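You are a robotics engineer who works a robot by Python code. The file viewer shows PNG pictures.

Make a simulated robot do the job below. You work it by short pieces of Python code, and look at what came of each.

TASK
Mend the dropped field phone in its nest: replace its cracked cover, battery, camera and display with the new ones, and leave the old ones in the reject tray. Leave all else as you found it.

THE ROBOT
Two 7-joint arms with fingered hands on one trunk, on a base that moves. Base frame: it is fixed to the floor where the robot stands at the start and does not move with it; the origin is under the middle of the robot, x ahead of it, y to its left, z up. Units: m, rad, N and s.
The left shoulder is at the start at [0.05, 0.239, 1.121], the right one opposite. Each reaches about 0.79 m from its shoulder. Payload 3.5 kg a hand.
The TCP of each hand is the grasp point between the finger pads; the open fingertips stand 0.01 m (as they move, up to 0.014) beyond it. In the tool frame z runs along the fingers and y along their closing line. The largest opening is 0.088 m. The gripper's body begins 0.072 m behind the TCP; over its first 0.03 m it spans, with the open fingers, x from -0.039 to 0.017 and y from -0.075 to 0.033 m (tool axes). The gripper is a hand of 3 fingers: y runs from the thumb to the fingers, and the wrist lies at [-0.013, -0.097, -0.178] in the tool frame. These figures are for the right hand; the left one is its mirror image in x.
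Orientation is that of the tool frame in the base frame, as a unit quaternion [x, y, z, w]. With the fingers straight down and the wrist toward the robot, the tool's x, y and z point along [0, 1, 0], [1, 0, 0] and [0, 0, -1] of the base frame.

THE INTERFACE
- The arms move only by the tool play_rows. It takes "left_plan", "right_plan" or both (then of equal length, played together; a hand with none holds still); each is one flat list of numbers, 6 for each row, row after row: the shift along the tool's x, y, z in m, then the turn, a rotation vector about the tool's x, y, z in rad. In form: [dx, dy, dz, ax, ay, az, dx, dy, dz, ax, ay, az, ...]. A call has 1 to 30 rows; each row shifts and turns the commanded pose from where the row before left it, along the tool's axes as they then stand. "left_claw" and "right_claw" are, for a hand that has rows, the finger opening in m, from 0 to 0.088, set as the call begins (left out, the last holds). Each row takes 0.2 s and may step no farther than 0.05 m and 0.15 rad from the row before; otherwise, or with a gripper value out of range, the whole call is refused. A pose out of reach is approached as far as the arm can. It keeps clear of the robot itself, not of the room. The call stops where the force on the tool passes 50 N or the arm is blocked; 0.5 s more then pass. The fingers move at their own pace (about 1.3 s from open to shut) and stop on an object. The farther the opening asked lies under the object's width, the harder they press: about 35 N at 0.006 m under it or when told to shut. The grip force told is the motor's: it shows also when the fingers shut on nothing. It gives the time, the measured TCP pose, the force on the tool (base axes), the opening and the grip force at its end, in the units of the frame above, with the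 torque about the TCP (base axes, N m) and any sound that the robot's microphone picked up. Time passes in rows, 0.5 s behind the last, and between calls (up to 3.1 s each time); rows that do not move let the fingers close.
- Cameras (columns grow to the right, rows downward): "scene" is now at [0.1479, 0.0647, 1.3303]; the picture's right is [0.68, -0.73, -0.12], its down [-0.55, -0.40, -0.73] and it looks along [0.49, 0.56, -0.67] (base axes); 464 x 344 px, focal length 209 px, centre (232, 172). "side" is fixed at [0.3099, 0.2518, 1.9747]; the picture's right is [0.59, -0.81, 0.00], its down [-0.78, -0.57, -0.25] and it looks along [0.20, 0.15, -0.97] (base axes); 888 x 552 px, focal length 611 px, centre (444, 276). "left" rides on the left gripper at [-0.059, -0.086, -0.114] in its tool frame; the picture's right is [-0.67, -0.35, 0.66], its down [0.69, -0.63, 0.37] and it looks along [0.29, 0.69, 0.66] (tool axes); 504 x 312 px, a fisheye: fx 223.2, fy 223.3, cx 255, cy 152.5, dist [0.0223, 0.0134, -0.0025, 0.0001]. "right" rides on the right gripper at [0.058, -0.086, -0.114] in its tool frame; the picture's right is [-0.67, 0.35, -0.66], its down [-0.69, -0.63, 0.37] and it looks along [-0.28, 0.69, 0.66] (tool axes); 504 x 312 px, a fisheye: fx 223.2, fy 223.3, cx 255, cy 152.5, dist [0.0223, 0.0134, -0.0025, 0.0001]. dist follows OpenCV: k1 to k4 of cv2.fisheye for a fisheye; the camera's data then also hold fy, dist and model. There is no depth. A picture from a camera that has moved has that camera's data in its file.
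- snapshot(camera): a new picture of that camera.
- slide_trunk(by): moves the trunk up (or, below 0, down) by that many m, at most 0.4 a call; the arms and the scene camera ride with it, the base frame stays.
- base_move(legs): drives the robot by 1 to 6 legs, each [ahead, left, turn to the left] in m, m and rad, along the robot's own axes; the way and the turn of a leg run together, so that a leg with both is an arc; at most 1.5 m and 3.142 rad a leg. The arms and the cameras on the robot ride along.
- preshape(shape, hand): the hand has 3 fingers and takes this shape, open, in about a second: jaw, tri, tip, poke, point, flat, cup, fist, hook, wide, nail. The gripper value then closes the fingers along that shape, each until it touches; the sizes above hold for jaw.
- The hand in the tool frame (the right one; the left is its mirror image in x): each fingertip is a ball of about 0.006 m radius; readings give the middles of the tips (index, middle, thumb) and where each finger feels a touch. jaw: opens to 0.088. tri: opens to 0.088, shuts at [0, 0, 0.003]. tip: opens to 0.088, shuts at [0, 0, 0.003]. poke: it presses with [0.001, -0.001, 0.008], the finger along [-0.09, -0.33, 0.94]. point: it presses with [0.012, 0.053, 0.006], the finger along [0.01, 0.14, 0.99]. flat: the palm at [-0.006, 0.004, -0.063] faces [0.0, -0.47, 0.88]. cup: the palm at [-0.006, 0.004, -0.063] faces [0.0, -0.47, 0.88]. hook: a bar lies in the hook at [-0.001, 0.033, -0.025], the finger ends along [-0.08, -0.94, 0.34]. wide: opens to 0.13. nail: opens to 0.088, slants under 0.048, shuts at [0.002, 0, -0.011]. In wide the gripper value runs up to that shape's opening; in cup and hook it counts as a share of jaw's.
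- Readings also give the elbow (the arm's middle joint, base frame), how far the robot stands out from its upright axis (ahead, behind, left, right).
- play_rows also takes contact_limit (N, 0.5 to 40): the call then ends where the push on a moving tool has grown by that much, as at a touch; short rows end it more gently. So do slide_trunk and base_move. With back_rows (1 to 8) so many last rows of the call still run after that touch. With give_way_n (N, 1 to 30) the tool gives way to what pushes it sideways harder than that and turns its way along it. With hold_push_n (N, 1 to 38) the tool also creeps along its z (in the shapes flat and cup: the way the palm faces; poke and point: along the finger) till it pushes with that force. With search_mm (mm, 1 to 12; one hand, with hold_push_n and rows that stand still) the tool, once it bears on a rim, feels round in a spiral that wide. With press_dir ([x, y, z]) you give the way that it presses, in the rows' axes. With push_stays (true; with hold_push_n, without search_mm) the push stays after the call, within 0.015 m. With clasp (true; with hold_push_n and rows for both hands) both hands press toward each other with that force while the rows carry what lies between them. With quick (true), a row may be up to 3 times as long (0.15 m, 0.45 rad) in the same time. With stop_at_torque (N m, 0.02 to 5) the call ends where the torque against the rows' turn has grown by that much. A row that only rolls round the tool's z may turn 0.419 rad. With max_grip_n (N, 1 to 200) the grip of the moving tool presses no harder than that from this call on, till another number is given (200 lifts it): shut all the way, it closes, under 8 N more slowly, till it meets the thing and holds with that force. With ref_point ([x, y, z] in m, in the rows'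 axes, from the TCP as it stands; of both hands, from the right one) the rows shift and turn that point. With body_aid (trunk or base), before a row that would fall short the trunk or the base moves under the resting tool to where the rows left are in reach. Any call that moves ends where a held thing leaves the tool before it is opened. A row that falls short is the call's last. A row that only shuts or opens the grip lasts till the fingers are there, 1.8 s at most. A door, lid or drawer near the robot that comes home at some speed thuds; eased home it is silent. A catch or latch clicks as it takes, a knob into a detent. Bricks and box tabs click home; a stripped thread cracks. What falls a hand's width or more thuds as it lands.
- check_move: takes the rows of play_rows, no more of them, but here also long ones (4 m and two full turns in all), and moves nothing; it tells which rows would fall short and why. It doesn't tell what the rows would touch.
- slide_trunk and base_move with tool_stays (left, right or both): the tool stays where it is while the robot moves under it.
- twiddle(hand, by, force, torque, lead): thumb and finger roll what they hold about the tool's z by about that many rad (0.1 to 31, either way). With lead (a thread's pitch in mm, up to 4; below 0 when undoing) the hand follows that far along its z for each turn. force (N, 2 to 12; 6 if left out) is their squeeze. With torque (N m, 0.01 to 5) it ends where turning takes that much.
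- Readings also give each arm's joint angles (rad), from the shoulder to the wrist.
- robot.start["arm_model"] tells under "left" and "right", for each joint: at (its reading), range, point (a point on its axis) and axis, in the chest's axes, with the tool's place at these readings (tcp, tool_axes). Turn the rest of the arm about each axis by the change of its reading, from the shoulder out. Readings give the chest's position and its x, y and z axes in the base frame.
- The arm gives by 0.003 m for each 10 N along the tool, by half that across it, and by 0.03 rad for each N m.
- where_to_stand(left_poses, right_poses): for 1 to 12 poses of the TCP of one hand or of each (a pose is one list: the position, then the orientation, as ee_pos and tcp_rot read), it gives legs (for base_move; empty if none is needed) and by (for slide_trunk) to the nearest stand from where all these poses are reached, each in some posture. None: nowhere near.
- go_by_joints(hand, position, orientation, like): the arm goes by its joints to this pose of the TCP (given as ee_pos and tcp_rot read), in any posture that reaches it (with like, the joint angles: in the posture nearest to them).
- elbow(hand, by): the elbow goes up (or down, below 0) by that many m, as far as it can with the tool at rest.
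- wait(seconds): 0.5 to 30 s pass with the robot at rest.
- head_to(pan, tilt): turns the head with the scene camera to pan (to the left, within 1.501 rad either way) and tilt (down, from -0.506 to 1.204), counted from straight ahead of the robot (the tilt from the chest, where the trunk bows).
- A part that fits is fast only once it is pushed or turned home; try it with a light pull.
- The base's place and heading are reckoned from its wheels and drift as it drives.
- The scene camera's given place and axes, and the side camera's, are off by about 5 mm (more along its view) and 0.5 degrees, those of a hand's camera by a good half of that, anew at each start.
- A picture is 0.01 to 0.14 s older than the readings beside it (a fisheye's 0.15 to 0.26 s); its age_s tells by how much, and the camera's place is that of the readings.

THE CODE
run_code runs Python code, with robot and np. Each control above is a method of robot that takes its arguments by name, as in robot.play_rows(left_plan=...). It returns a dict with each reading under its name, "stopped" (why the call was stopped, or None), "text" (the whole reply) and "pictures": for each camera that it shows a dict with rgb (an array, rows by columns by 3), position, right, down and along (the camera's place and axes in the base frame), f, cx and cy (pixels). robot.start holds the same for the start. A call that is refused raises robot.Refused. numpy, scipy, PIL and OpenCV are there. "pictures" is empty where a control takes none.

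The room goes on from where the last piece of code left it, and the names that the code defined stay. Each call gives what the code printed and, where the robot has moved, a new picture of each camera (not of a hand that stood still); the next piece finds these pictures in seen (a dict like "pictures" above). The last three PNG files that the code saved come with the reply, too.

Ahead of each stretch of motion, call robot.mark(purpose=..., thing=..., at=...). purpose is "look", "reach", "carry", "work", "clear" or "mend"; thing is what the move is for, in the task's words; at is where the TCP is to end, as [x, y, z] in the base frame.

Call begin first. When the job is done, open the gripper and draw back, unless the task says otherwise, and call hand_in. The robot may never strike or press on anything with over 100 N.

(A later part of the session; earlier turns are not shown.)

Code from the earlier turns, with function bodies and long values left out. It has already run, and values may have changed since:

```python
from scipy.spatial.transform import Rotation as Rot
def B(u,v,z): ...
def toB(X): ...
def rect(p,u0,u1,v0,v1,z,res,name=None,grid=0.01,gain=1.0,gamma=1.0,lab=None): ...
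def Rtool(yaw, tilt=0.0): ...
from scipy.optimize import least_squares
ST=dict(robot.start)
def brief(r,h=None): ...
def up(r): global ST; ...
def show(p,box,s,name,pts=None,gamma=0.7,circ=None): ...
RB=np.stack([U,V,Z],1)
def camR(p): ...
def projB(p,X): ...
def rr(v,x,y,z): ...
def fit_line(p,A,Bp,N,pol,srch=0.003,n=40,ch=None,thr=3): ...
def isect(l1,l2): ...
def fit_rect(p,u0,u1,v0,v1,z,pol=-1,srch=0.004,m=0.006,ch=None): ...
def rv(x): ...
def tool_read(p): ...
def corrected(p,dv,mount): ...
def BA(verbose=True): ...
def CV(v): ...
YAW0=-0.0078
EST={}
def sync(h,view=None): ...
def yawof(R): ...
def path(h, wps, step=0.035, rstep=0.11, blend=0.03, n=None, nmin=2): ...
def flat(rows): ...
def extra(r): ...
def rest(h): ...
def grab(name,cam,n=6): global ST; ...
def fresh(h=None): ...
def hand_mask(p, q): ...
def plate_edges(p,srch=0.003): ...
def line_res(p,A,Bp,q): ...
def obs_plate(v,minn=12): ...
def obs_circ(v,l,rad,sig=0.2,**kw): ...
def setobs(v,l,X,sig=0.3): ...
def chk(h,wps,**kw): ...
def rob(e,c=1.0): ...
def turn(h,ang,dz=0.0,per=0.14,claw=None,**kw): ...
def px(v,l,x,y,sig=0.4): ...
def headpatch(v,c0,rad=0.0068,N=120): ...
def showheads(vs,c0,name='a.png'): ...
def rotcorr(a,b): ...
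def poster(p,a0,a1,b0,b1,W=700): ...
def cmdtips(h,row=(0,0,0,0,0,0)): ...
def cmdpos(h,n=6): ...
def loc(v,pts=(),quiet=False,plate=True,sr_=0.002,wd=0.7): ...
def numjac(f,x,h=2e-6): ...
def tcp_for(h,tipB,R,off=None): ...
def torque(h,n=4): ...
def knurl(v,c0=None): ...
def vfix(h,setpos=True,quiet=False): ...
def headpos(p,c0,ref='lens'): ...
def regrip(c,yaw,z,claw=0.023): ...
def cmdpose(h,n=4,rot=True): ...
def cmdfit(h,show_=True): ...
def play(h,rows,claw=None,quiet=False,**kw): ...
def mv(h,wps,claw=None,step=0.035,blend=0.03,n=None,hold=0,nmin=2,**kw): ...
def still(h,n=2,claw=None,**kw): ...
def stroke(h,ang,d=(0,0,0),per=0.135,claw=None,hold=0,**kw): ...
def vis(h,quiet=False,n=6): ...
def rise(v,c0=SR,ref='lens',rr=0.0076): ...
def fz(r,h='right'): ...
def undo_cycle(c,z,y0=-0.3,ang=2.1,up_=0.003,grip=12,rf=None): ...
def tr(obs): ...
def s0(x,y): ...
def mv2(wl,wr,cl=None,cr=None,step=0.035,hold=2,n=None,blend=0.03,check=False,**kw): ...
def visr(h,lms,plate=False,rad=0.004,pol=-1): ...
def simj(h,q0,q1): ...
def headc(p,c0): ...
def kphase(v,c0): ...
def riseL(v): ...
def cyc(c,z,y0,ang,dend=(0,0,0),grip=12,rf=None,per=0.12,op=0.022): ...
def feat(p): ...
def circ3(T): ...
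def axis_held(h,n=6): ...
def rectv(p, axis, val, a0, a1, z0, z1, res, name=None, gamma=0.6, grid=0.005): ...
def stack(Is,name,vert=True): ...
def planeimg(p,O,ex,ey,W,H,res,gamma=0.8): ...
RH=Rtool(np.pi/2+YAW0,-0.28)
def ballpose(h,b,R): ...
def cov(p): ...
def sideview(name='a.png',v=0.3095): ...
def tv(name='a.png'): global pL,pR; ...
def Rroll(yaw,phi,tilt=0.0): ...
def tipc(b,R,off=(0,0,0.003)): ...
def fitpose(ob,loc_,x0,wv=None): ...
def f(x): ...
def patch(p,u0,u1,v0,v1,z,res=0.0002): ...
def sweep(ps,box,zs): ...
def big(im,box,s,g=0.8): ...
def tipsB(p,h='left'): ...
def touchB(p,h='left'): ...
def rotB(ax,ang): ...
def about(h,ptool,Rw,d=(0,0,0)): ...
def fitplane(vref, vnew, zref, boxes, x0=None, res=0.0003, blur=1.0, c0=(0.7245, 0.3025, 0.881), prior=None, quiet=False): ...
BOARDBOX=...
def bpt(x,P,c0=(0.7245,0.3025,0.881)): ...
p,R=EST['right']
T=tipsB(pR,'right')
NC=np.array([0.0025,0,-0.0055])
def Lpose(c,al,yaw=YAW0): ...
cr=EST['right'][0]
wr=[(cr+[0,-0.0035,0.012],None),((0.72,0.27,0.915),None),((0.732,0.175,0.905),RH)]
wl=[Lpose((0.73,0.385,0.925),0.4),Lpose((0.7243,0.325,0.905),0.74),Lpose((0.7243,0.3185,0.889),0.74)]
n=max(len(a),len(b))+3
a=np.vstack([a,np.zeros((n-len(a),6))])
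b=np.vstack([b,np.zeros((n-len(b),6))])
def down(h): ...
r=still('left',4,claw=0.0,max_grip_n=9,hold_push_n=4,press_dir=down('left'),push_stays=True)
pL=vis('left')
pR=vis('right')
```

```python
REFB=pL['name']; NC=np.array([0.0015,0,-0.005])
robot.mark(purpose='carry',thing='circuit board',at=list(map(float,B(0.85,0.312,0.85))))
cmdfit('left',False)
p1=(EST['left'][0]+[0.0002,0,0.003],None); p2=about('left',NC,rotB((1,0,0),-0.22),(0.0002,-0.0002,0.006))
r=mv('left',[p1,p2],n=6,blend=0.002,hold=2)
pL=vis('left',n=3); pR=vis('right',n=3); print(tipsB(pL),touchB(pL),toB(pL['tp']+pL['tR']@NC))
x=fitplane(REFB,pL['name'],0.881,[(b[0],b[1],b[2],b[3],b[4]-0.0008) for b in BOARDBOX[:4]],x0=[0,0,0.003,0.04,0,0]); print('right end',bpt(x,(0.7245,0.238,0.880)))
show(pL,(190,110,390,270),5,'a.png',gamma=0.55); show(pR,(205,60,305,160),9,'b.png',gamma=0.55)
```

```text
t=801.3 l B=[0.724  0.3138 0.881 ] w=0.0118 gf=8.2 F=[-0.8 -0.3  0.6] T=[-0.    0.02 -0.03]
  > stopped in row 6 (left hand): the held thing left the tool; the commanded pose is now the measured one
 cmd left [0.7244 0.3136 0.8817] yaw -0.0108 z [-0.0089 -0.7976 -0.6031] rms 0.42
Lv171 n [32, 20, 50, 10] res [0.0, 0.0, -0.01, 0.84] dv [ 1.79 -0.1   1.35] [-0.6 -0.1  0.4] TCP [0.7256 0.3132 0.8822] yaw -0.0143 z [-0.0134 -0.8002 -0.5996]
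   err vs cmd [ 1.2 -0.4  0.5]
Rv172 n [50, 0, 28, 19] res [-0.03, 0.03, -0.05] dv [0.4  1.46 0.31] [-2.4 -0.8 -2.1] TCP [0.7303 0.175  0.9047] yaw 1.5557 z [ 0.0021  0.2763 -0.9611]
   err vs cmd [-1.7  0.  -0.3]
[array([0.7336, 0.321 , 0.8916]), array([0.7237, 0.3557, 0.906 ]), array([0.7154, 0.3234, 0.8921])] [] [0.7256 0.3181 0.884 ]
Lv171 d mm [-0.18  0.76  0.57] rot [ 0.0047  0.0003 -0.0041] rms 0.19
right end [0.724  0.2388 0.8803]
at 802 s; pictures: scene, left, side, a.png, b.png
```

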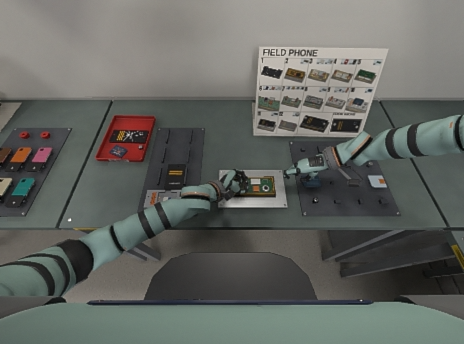

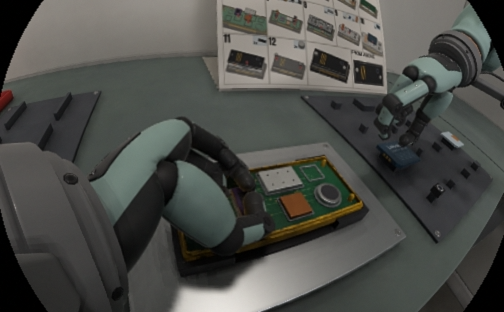

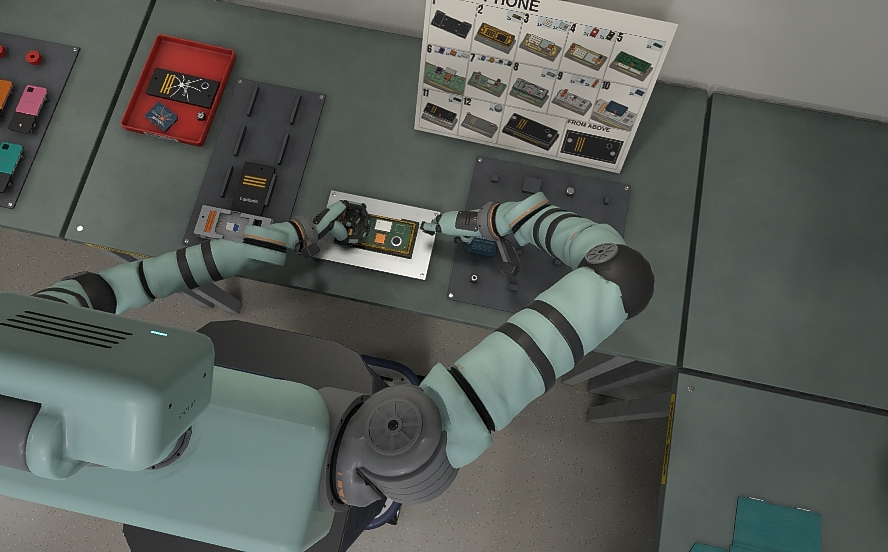

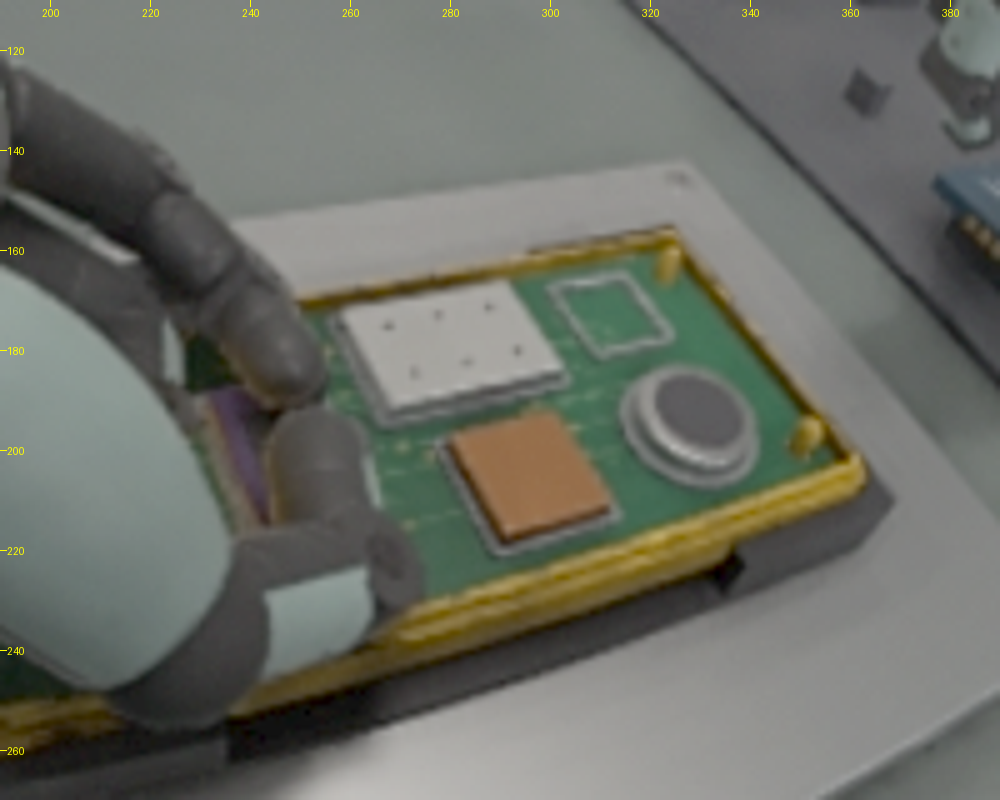

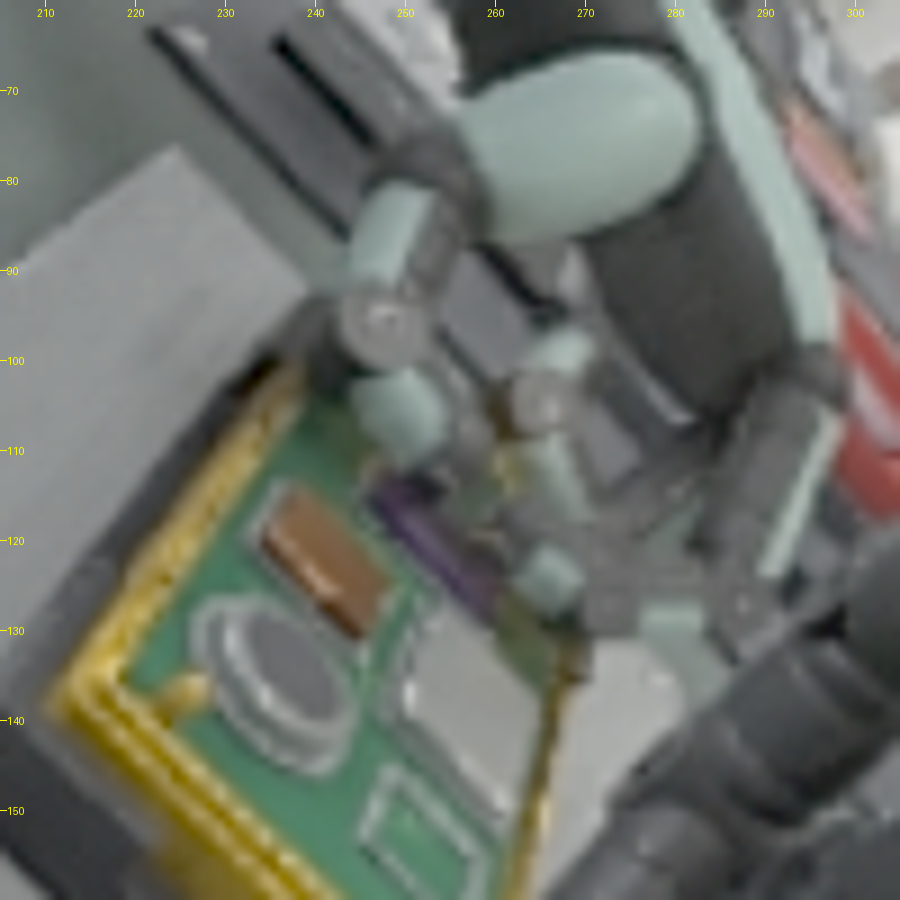

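```python
cmdfit('right',False); cmdfit('left',False)
robot.mark(purpose='mend',thing='circuit board (hinge it up with the right nails, prop it with the left)',at=list(map(float,B(0.7245,0.321,0.875))))
RPL=Rroll(-0.10,-1.0)
cl=EST['left'][0]
wl=[(cl+[0,0.012,0.018],None),(tipc((0.7245,0.415,0.917),RPL),RPL)]
wr=[((0.728,0.24,0.925),Rtool(0.7,-0.1)),((0.724,0.3205,0.912),Rtool(YAW0)),((0.724,0.3205,0.8865),None)]
a,ea=path('left',wl,step=0.035); b,eb=path('right',wr,step=0.035,blend=0.02)
n=max(len(a),len(b))+1
a=np.vstack([a,np.zeros((n-len(a),6))]); b=np.vstack([b,np.zeros((n-len(b),6))]); print(n)
print(robot.check_move(left_plan=flat(a),right_plan=flat(b))['text'])
r=up(robot.play_rows(left_plan=flat(a),right_plan=flat(b),right_claw=0.031)); brief(r)
r=up(robot.preshape(shape='tip',hand='left')); cmdfit('left'); cmdfit('right')
pL=vis('left'); pR=vis('right'); print(tipsB(pR,'right'),touchB(pR,'right'))
show(pR,(130,110,330,280),5,'a.png',gamma=0.55)
rect(pR,0.695,0.755,0.285,0.36,0.8835,0.00008,'b.png',grid=0.005,gamma=0.55)
```

```text
19
every row is in reach
left fingertips at the last pose, as now bent (base frame): [[0.491, 0.689, 0.928], [0.474, 0.72, 0.939], [0.48, 0.686, 0.928]]
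right fingertips at the last pose, as now bent (base frame): [[0.551, 0.6, 0.897], [0.529, 0.581, 0.927], [0.507, 0.58, 0.898]]
t=806.4 stop=None
 left B=[0.7237 0.416  0.9199] w=0.0000 gf=9.0 F=[-0.5  0.7 -0.4] T=[ 0.03 -0.03  0.01]
 right B=[0.7234 0.322  0.8864] w=0.0316 gf=0.0 F=[-0.7  0.3  0.5] T=[-0.01 -0.01 -0.02]
 cmd left [0.7247 0.4177 0.9186] yaw -0.0999 z [-0.0839 -0.8372 -0.5403] rms 0.27
 cmd right [0.7242 0.3204 0.8867] yaw -0.0082 z [-0.0009  0.0002 -1.    ] rms 0.23
Lv173 n [50, 25, 26, 7] res [-0.02, 0.01, -0.02, -0.04] dv [ 1.6  -0.38 -0.13] [0.2 0.2 0.4] TCP [0.7261 0.4157 0.9191] yaw -0.0989 z [-0.0839 -0.8382 -0.5388]
   err vs cmd [ 1.4 -2.   0.4]
Rv174 n [28, 20, 21, 50] res [-0.11, -0.03, 0.05, -0.08] dv [ 0.08 -0.74 -0.44] [ 0.6  0.6 -2.9] TCP [0.7239 0.3209 0.8861] yaw -0.0121 z [-0.0012 -0.0009 -1.0001]
   err vs cmd [-0.3  0.5 -0.6]
[array([0.7461, 0.3219, 0.8969]), array([0.7201, 0.3146, 0.9259]), array([0.7025, 0.3222, 0.8981])] []
at 812 s; pictures: scene, right, left, side, a.png, b.png
```

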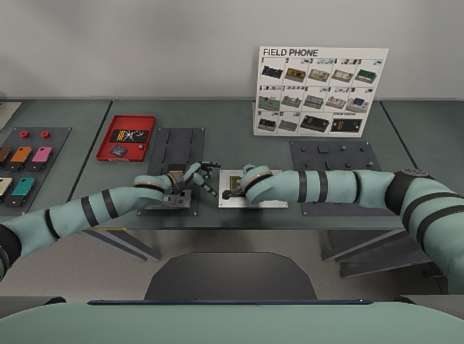

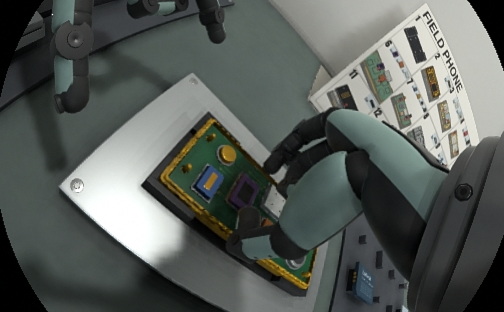

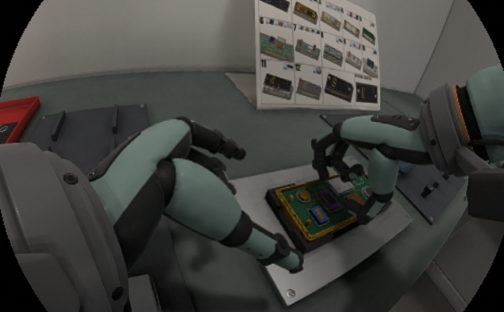

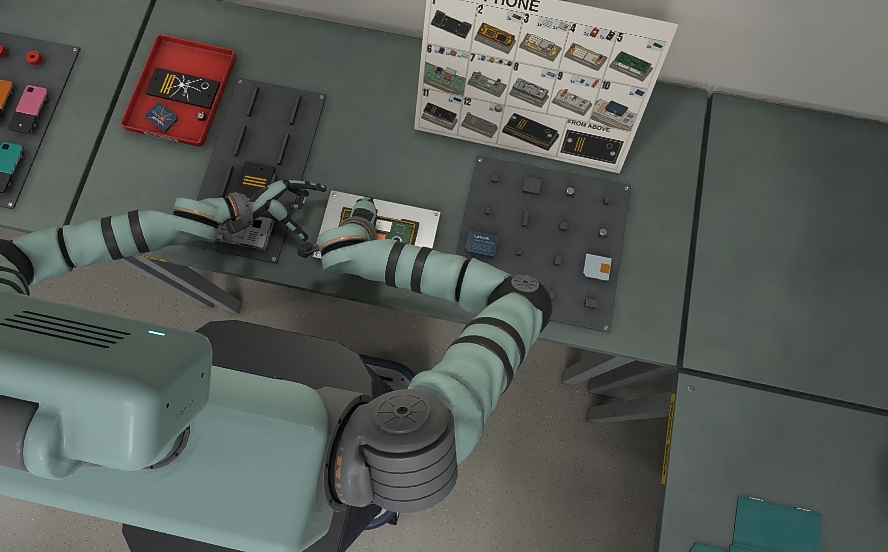

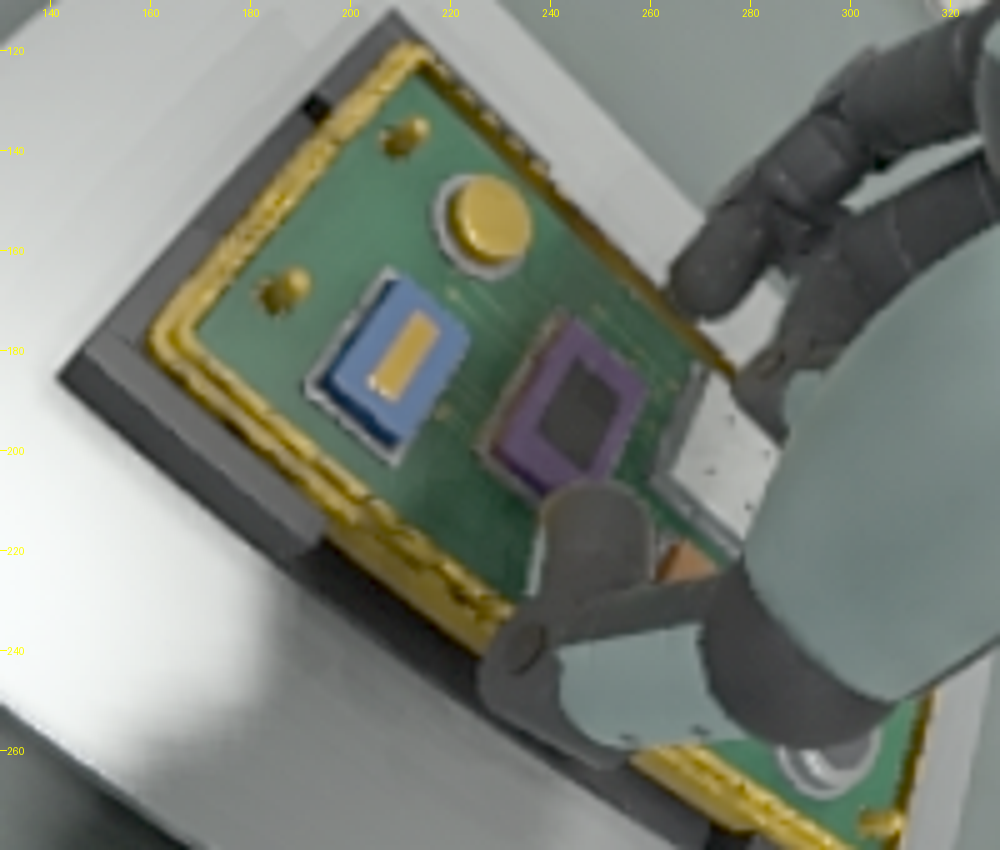

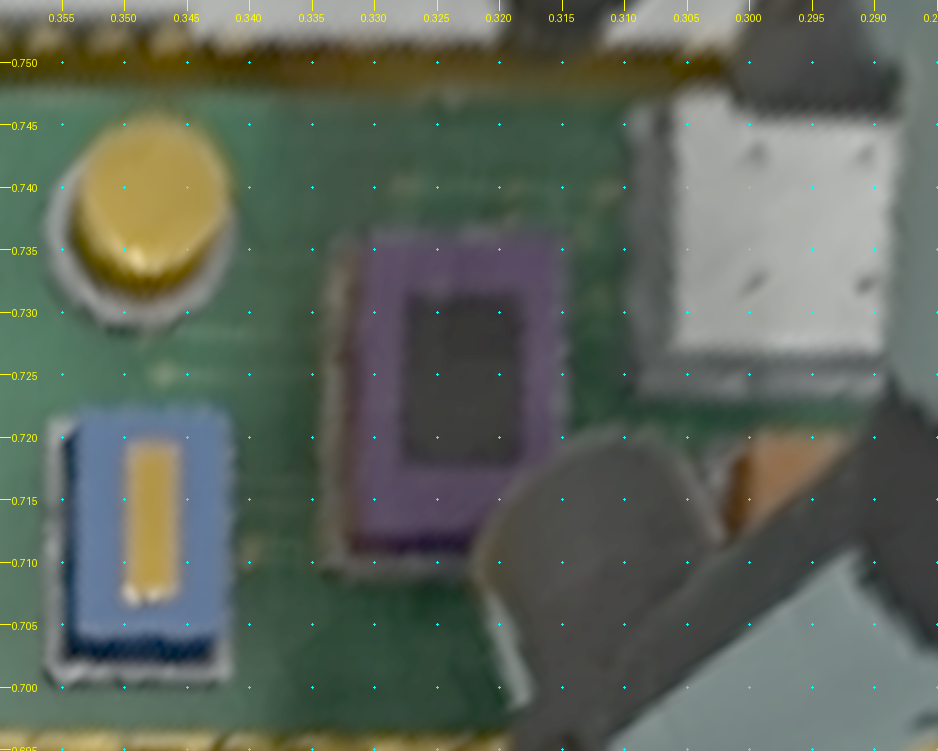

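```python
REFR=pR['name']; REFL=pL['name']
robot.mark(purpose='reach',thing='circuit board, by its middle chip',at=list(map(float,B(0.7243,0.3215,0.875))))
r=mv('right',(EST['right'][0]+[0,0.0005,-0.0098],None),n=3,hold=3,hold_push_n=3.5,push_stays=True)
r=still('right',4,claw=0.0,max_grip_n=9,hold_push_n=4,push_stays=True)
pR=vis('right'); print(tipsB(pR,'right'),touchB(pR,'right')); REFG=pR['name']
F=toB(r['right_mean force'])
def arc(h,piv,ax,ang,n,d0=(0,0,0),d1=(0,0,0)):
    p,R=EST[h]; p=p+np.array(d0); w=[]
    for t in np.linspace(0,1,n+1)[1:]:
        Rb=Rot.from_rotvec(np.array(ax,float)*ang*t).as_matrix()
        w.append((np.array(piv)+Rb@(p-piv)+np.array(d1)*t,RB@Rb@RB.T@R))
    return w
if 0.0195<r['right_grip_width']<0.0235:
    robot.mark(purpose='work',thing='swing the circuit board up',at=list(map(float,B(0.7243,0.3205,0.891))))
    w=arc('right',(0.7245,0.2415,0.879),(1,0,0),0.19,4,d0=(F[0]*0.0002,F[1]*0.0002,0.0016))
    r=mv('right',w,n=8,blend=0.002,hold=2)
    pL=vis('left',n=3); pR=vis('right',n=3); print(tipsB(pR,'right'),touchB(pR,'right'))
show(pR,(130,110,330,280),5,'a.png',gamma=0.55); show(pL,(255,130,415,270),6,'b.png',gamma=0.55)
```

```text
t=813.4 r B=[0.7239 0.3211 0.8753] w=0.0309 gf=0.0 F=[-0.8 -0.8  5.5] T=[ 0.02  0.05 -0.03] meanF=[0.2 0.1 5. ]
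    right_touch: [[0.0042, 0.0186, -0.003], -, [0.0007, -0.0278, -0.0066]] tips [[0.0012, 0.0213, -0.0106], [-0.0064, -0.0038, -0.0398], [0.0011, -0.0214, -0.012]]
 cmd right [0.7235 0.3214 0.874 ] yaw -0.0080 z [-0.001   0.0001 -1.    ] rms 0.28
t=816.5 r B=[0.7242 0.3206 0.8751] w=0.0222 gf=9.6 F=[ 3.1 -0.9  5.2] T=[ 0.03 -0.05  0.  ] meanF=[ 3.3 -1.1  4.2]
    right_touch: [[-0.0002, 0.0129, -0.0045], -, [-0.0018, -0.0137, -0.0055]] tips [[0.0023, 0.0175, -0.0115], [-0.0068, -0.0036, -0.0485], [0.001, -0.0176, -0.0112]]
 cmd right [0.7236 0.3216 0.8734] yaw -0.0084 z [-0.0007  0.0004 -1.    ] rms 0.25
Rv175 n [26, 19, 24, 50] res [-0.06, -0.05, 0.08, -0.05] dv [ 0.56  0.28 -0.74] [ 1.5  0.1 -2.7] TCP [0.725  0.3213 0.8745] yaw -0.0122 z [ 0.0002  0.0004 -1.    ]
   err vs cmd [ 1.4 -0.3  1. ]
[array([0.7425, 0.3234, 0.886 ]), array([0.7213, 0.3145, 0.923 ]), array([0.7074, 0.3225, 0.8857])] [array([0.7379, 0.321 , 0.879 ]), None, array([0.7113, 0.3197, 0.8799])]
t=820.7 r B=[0.7246 0.32   0.8879] w=0.0208 gf=9.0 F=[-0.  -1.5  0.1] T=[ 0.02 -0.03  0.02] meanF=[ 0.5 -0.9  0.1]
    right_touch: [[-0.0012, 0.013, -0.005], -, [-0.0024, -0.0142, -0.0052]] tips [[0.0019, 0.0156, -0.0101], [-0.0069, -0.0023, -0.0493], [0.001, -0.0176, -0.0112]]
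Lv176 n [50, 21, 32, 7] res [-0.02, 0.03, -0.02, -0.03] dv [ 1.5  -0.44 -0.15] [ 0. -0.  1.] TCP [0.7261 0.4154 0.9191] yaw -0.0984 z [-0.0834 -0.8382 -0.539 ]
   err vs cmd [ 1.4 -2.3  0.4]
Rv177 n [26, 19, 25, 50] res [-0.01, -0.08, 0.06, -0.04] dv [0.34 0.41 0.29] [ 1.6  0.  -1.4] TCP [0.7253 0.3208 0.8891] yaw -0.0060 z [-0.0034  0.1845 -0.9828]
   err vs cmd [ 1.1  0.1 -1.1]
[array([0.7409, 0.3208, 0.8993]), array([0.7231, 0.305 , 0.9363]), array([0.7077, 0.3199, 0.9004])] [array([0.7383, 0.3187, 0.8937]), None, array([0.7111, 0.3176, 0.8938])]
at 822 s; pictures: scene, right, side, a.png, b.png
```

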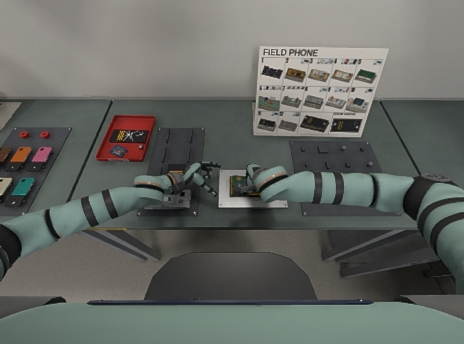

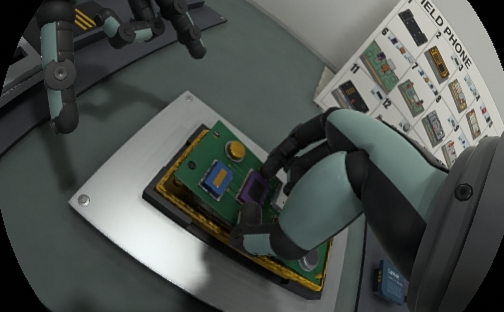

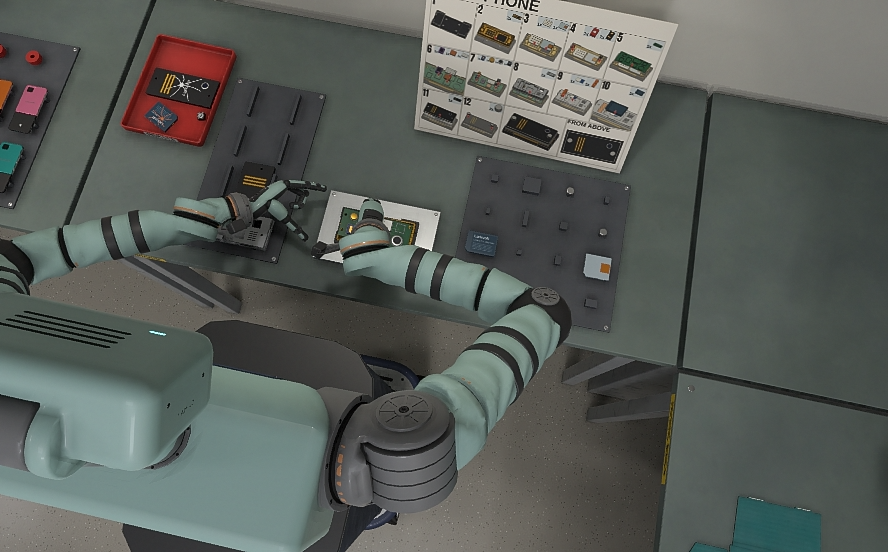

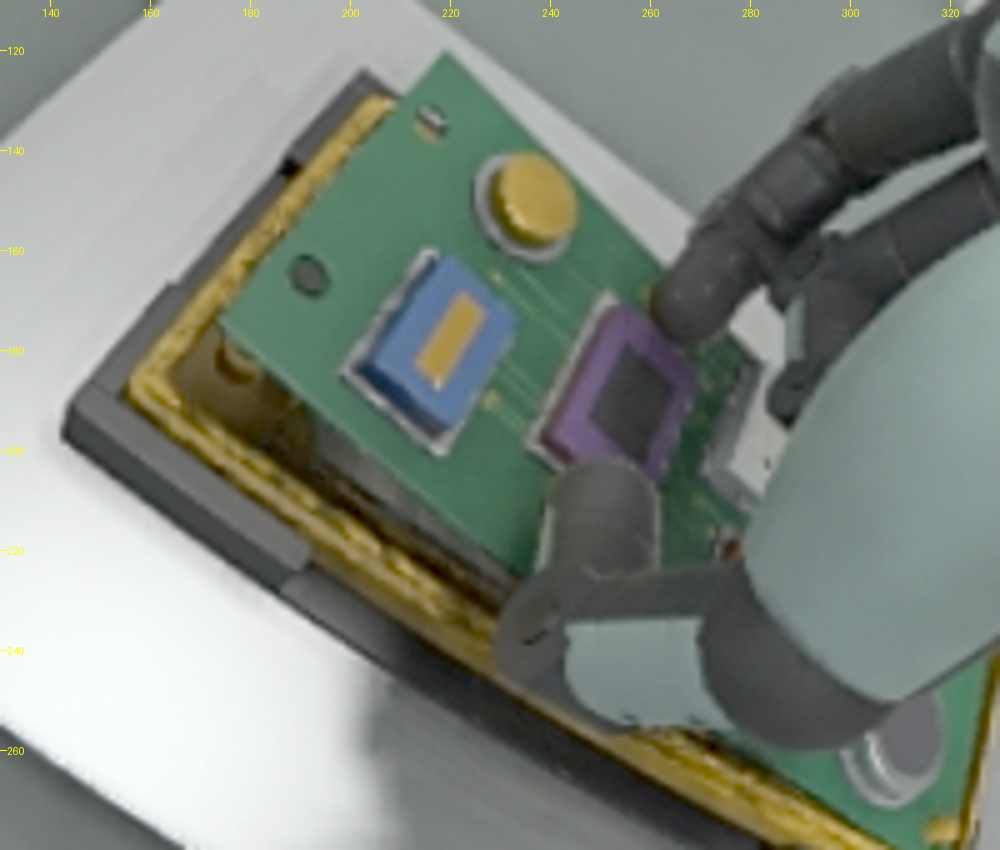

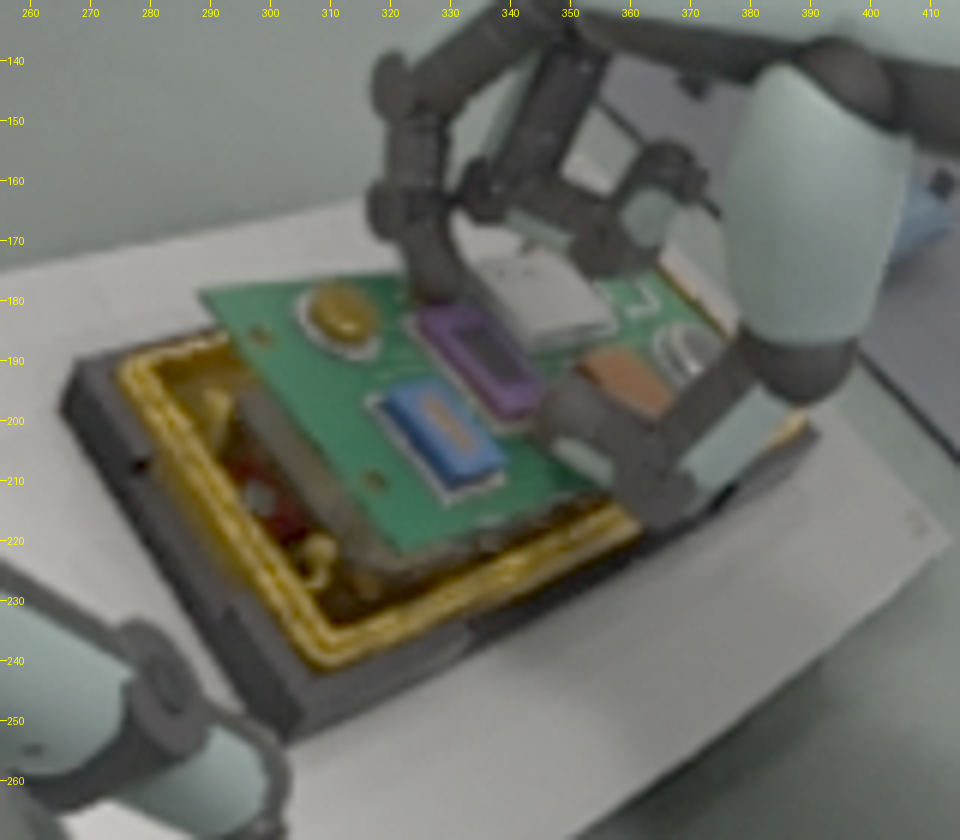

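```python
def tri2(obs,x0=(0.72,0.3,0.89)):
    s=least_squares(lambda X:np.concatenate([projB(p,X)-np.array(q) for p,q in obs]),x0,x_scale=1e-3,jac=lambda X:np.stack([np.concatenate([projB(p,X+d)-projB(p,X-d) for p,q in obs])/2e-4 for d in np.eye(3)*1e-4],1))
    return np.round(s.x,4),np.round(s.fun,1)
print('far-left',tri2([(pL,(288.0,178.2)),(pR,(219.2,120.0))]))
print('near-left',tri2([(pL,(321.7,221.5)),(pR,(174.0,173.6))]))
print('hole near',tri2([(pL,(317.4,210.0)),(pR,(191.8,165.0))]))
print('hole far',tri2([(pL,(298.2,186.0)),(pR,(216.2,134.0))]))
BL=[(0.701,0.7235,0.339,0.357,0.883),(0.730,0.746,0.340,0.356,0.883),(0.718,0.734,0.314,0.333,0.883)]
x=fitplane(REFR,pR['name'],0.88,BL,x0=[0,0,0.011,0.18,0,0])
for P in ((0.698,0.352,0.879),(0.751,0.352,0.879),(0.698,0.368,0.880),(0.751,0.368,0.880),(0.7245,0.238,0.879)): print(bpt(x,P))
```

```text
far-left (array([0.7513, 0.367 , 0.9002]), array([-0. , -0.2, -0.1,  0.1]))
near-left (array([0.6983, 0.3672, 0.9016]), array([-0. , -0.1, -0. ,  0.1]))
hole near (array([0.7098, 0.3626, 0.9008]), array([ 0.,  0.,  0., -0.]))
hole far (array([0.7398, 0.3626, 0.9   ]), array([-0. , -0.1, -0. ,  0. ]))
Rv177 d mm [-0.24 -1.38 12.06] rot [0.1492 0.0287 0.0035] rms 0.40
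[0.6976 0.3502 0.8992]
[0.7506 0.3505 0.8977]
[0.6977 0.3659 0.9026]
[0.7506 0.3662 0.9011]
[0.7243 0.2376 0.8815]
at 822 s; pictures: none, as the robot has not moved
```

```python
cmdfit('left',False)
bc=np.array([0.7240,0.3525,0.8925]); tp=tipc(bc,RPL)
robot.mark(purpose='reach',thing='circuit board, to prop its raised end',at=list(map(float,RB@tp)))
w=[(tp+[0,0.025,0.004],RPL),(tp,RPL)]; chk('left',w,step=0.018)
r=mv('left',w,step=0.018,blend=0.015,claw=0.066,hold=3)
pL=vis('left',n=3); pR=vis('right',n=3); print(tipsB(pL),touchB(pL),ST['right_grip_width'],ST.get('right_touch'))
show(pR,(110,80,330,280),4.5,'a.png',gamma=0.55); show(pL,(200,110,380,280),5.5,'b.png',gamma=0.55)
```

```text
every row is in reach
left fingertips at the last pose, as now bent (base frame): [[0.562, 0.635, 0.893], [0.5, 0.655, 0.91], [0.468, 0.604, 0.893]]
t=827.0 l B=[0.724  0.354  0.8943] w=0.0655 gf=0.0 F=[ 0.5 -1.   0. ] T=[-0.05 -0.01 -0.03] meanF=[-0.  -0.1 -0. ]
Lv178 n [40, 11, 26, 14] res [0.01, -0.06, -0.02, -0.02] dv [ 0.99 -1.19  0.39] [-0.3  0.1  0.6] TCP [0.7253 0.3523 0.8948] yaw -0.0976 z [-0.0829 -0.8377 -0.5398]
   err vs cmd [ 1.  -2.7  0.7]
Rv179 n [26, 11, 25, 34] res [0.03, -0.31, 0.03, -0.01] dv [0.25 0.08 0.16] [ 1.2 -0.9  0.3] TCP [0.7254 0.3209 0.889 ] yaw -0.0035 z [-0.003   0.184  -0.9829]
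   err vs cmd [ 1.1  0.1 -1.2]
[array([0.7635, 0.3461, 0.8931]), array([0.726 , 0.3903, 0.91  ]), array([0.6853, 0.3528, 0.8937])] [] 0.0209 [[-0.0015, 0.0133, -0.0057], None, [-0.0016, -0.0139, -0.0058]]
at 827 s; pictures: scene, left, side, a.png, b.png
```

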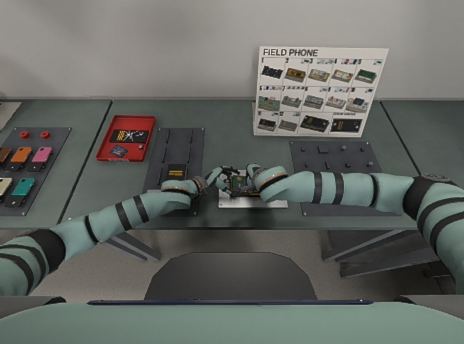

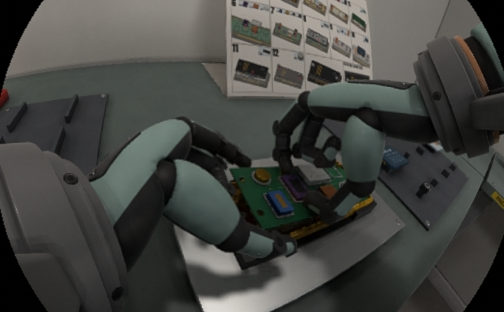

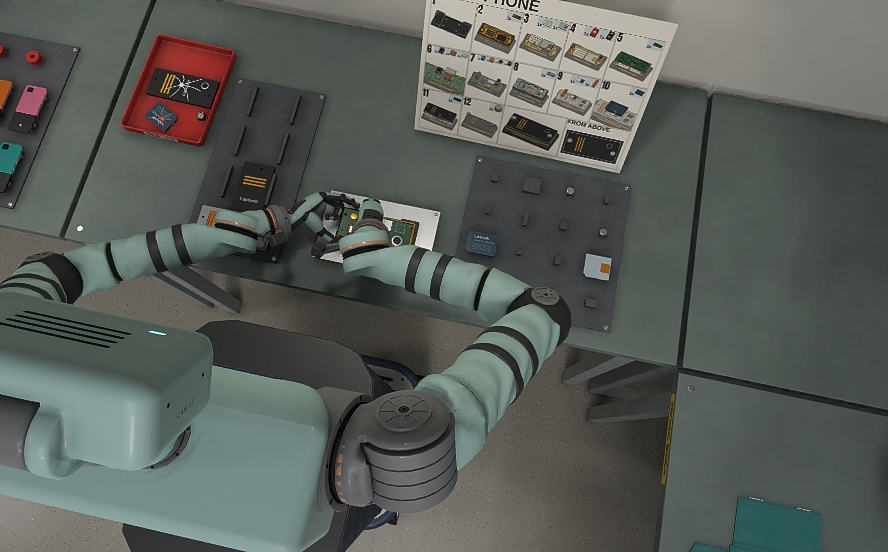

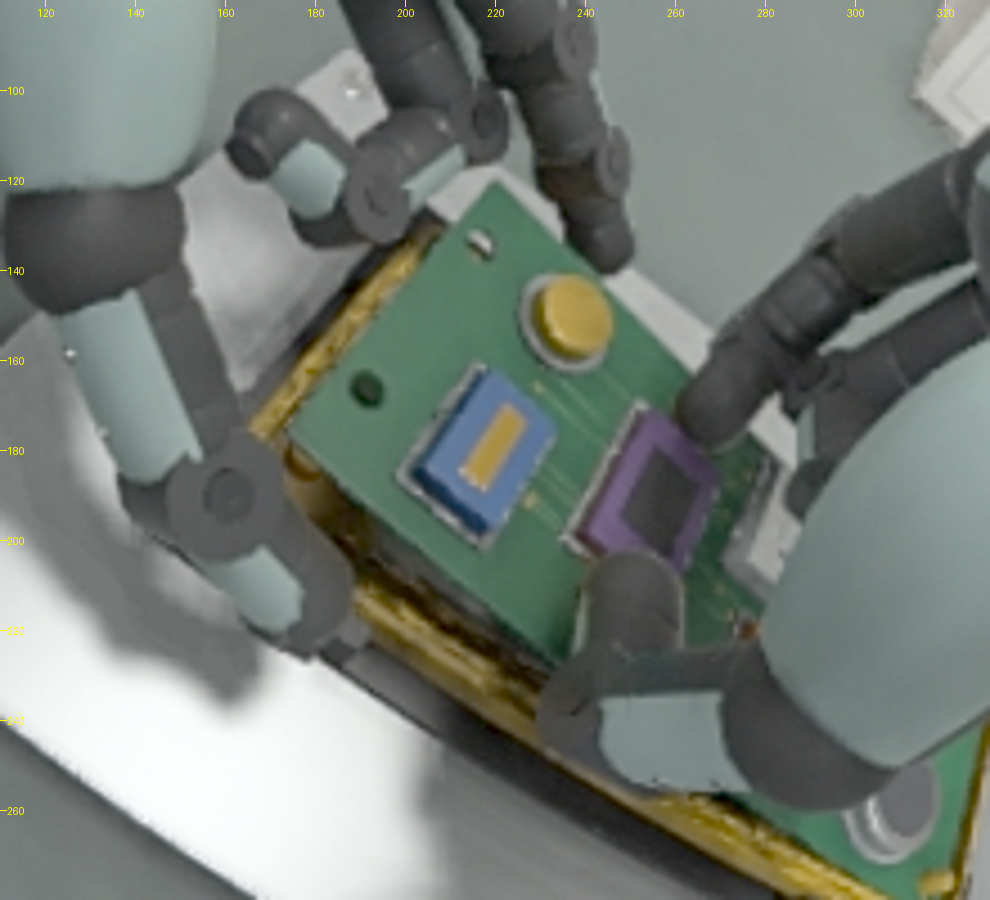

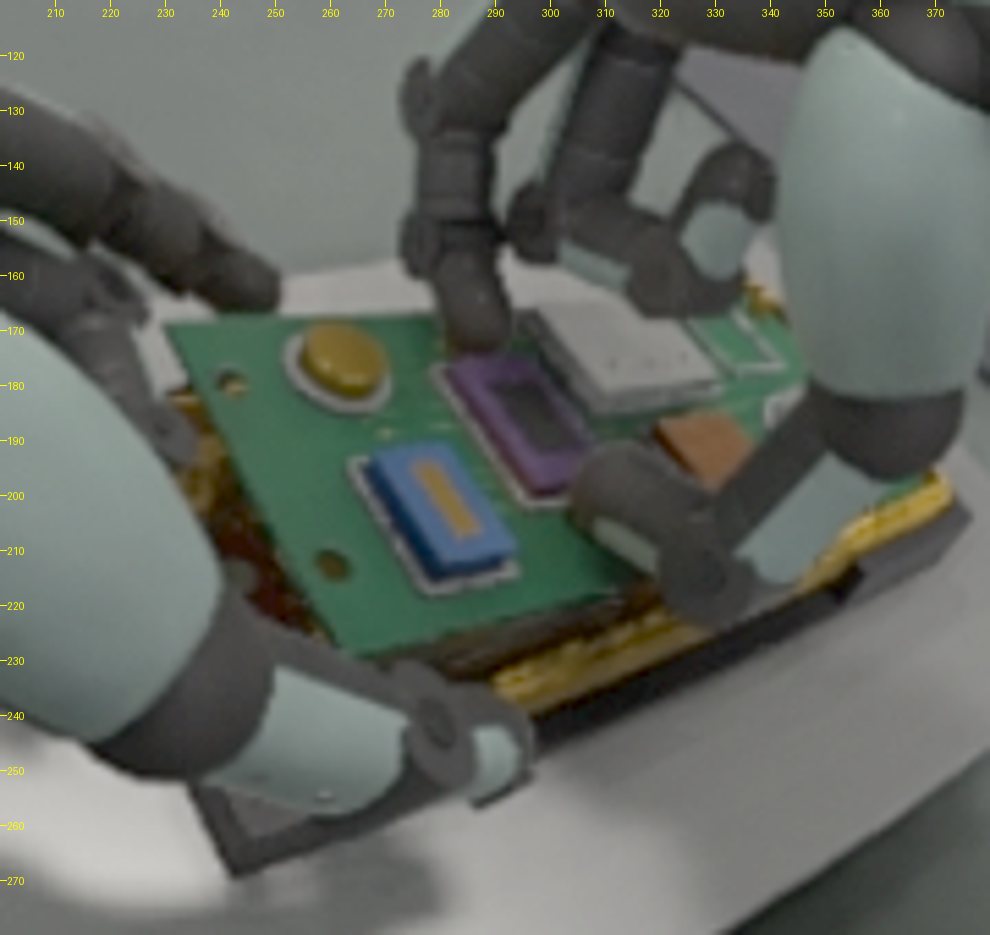

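```python
cmdfit('left',False)
r=mv('left',(EST['left'][0]+[0.0003,0.0005,-0.0022],None),n=2)
r=still('left',4,claw=0.0455,max_grip_n=4); cmdfit('left')
pL=vis('left',n=3); pR=vis('right',n=3); print(tipsB(pL),touchB(pL),ST['right_grip_width'],ST.get('right_touch'))
show(pR,(110,80,330,280),4.5,'a.png',gamma=0.55); show(pL,(200,110,380,280),5.5,'b.png',gamma=0.55)
```

```text
t=827.8 l B=[0.7244 0.3541 0.8902] w=0.0655 gf=0.0 F=[0.4 0.5 0.8] T=[-0.03  0.    0.03]
t=829.8 l B=[0.7245 0.354  0.8902] w=0.0456 gf=0.0 F=[-0.3 -0.4 -0.1] T=[ 0.02  0.   -0.01] meanF=[-0.3  0.2 -0.1]
    left_touch: [-, -, [-0.0028, -0.028, -0.0104]] tips [[0.0006, 0.0286, 0.0025], [0.0077, -0.003, -0.0401], [0.0, -0.0299, 0.0038]]
 cmd left [0.7244 0.3556 0.8917] yaw -0.1000 z [-0.0839 -0.8372 -0.5404] rms 0.30
Lv180 n [41, 12, 26, 14] res [0.02, 0.11, -0.01, 0.12] dv [ 1.17 -0.4   0.38] [-0.6 -0.2  0.4] TCP [0.7257 0.3539 0.8912] yaw -0.0985 z [-0.0826 -0.8378 -0.5396]
   err vs cmd [ 1.3 -1.7 -0.6]
Rv181 n [26, 8, 25, 39] res [0.02, -0.21, 0.03, -0.02] dv [0.39 0.25 0.1 ] [ 1.3 -1.   0.9] TCP [0.7255 0.3208 0.889 ] yaw -0.0029 z [-0.003   0.184  -0.9828]
   err vs cmd [ 1.3  0.1 -1.2]
[array([0.754 , 0.3493, 0.8893]), array([0.7264, 0.3919, 0.9063]), array([0.6956, 0.3536, 0.8891])] [None, None, array([0.6985, 0.3638, 0.8991])] 0.0207 [[-0.001, 0.0134, -0.0067], None, [-0.0022, -0.0137, -0.0054]]
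at 830 s; pictures: scene, left, side, a.png, b.png
```

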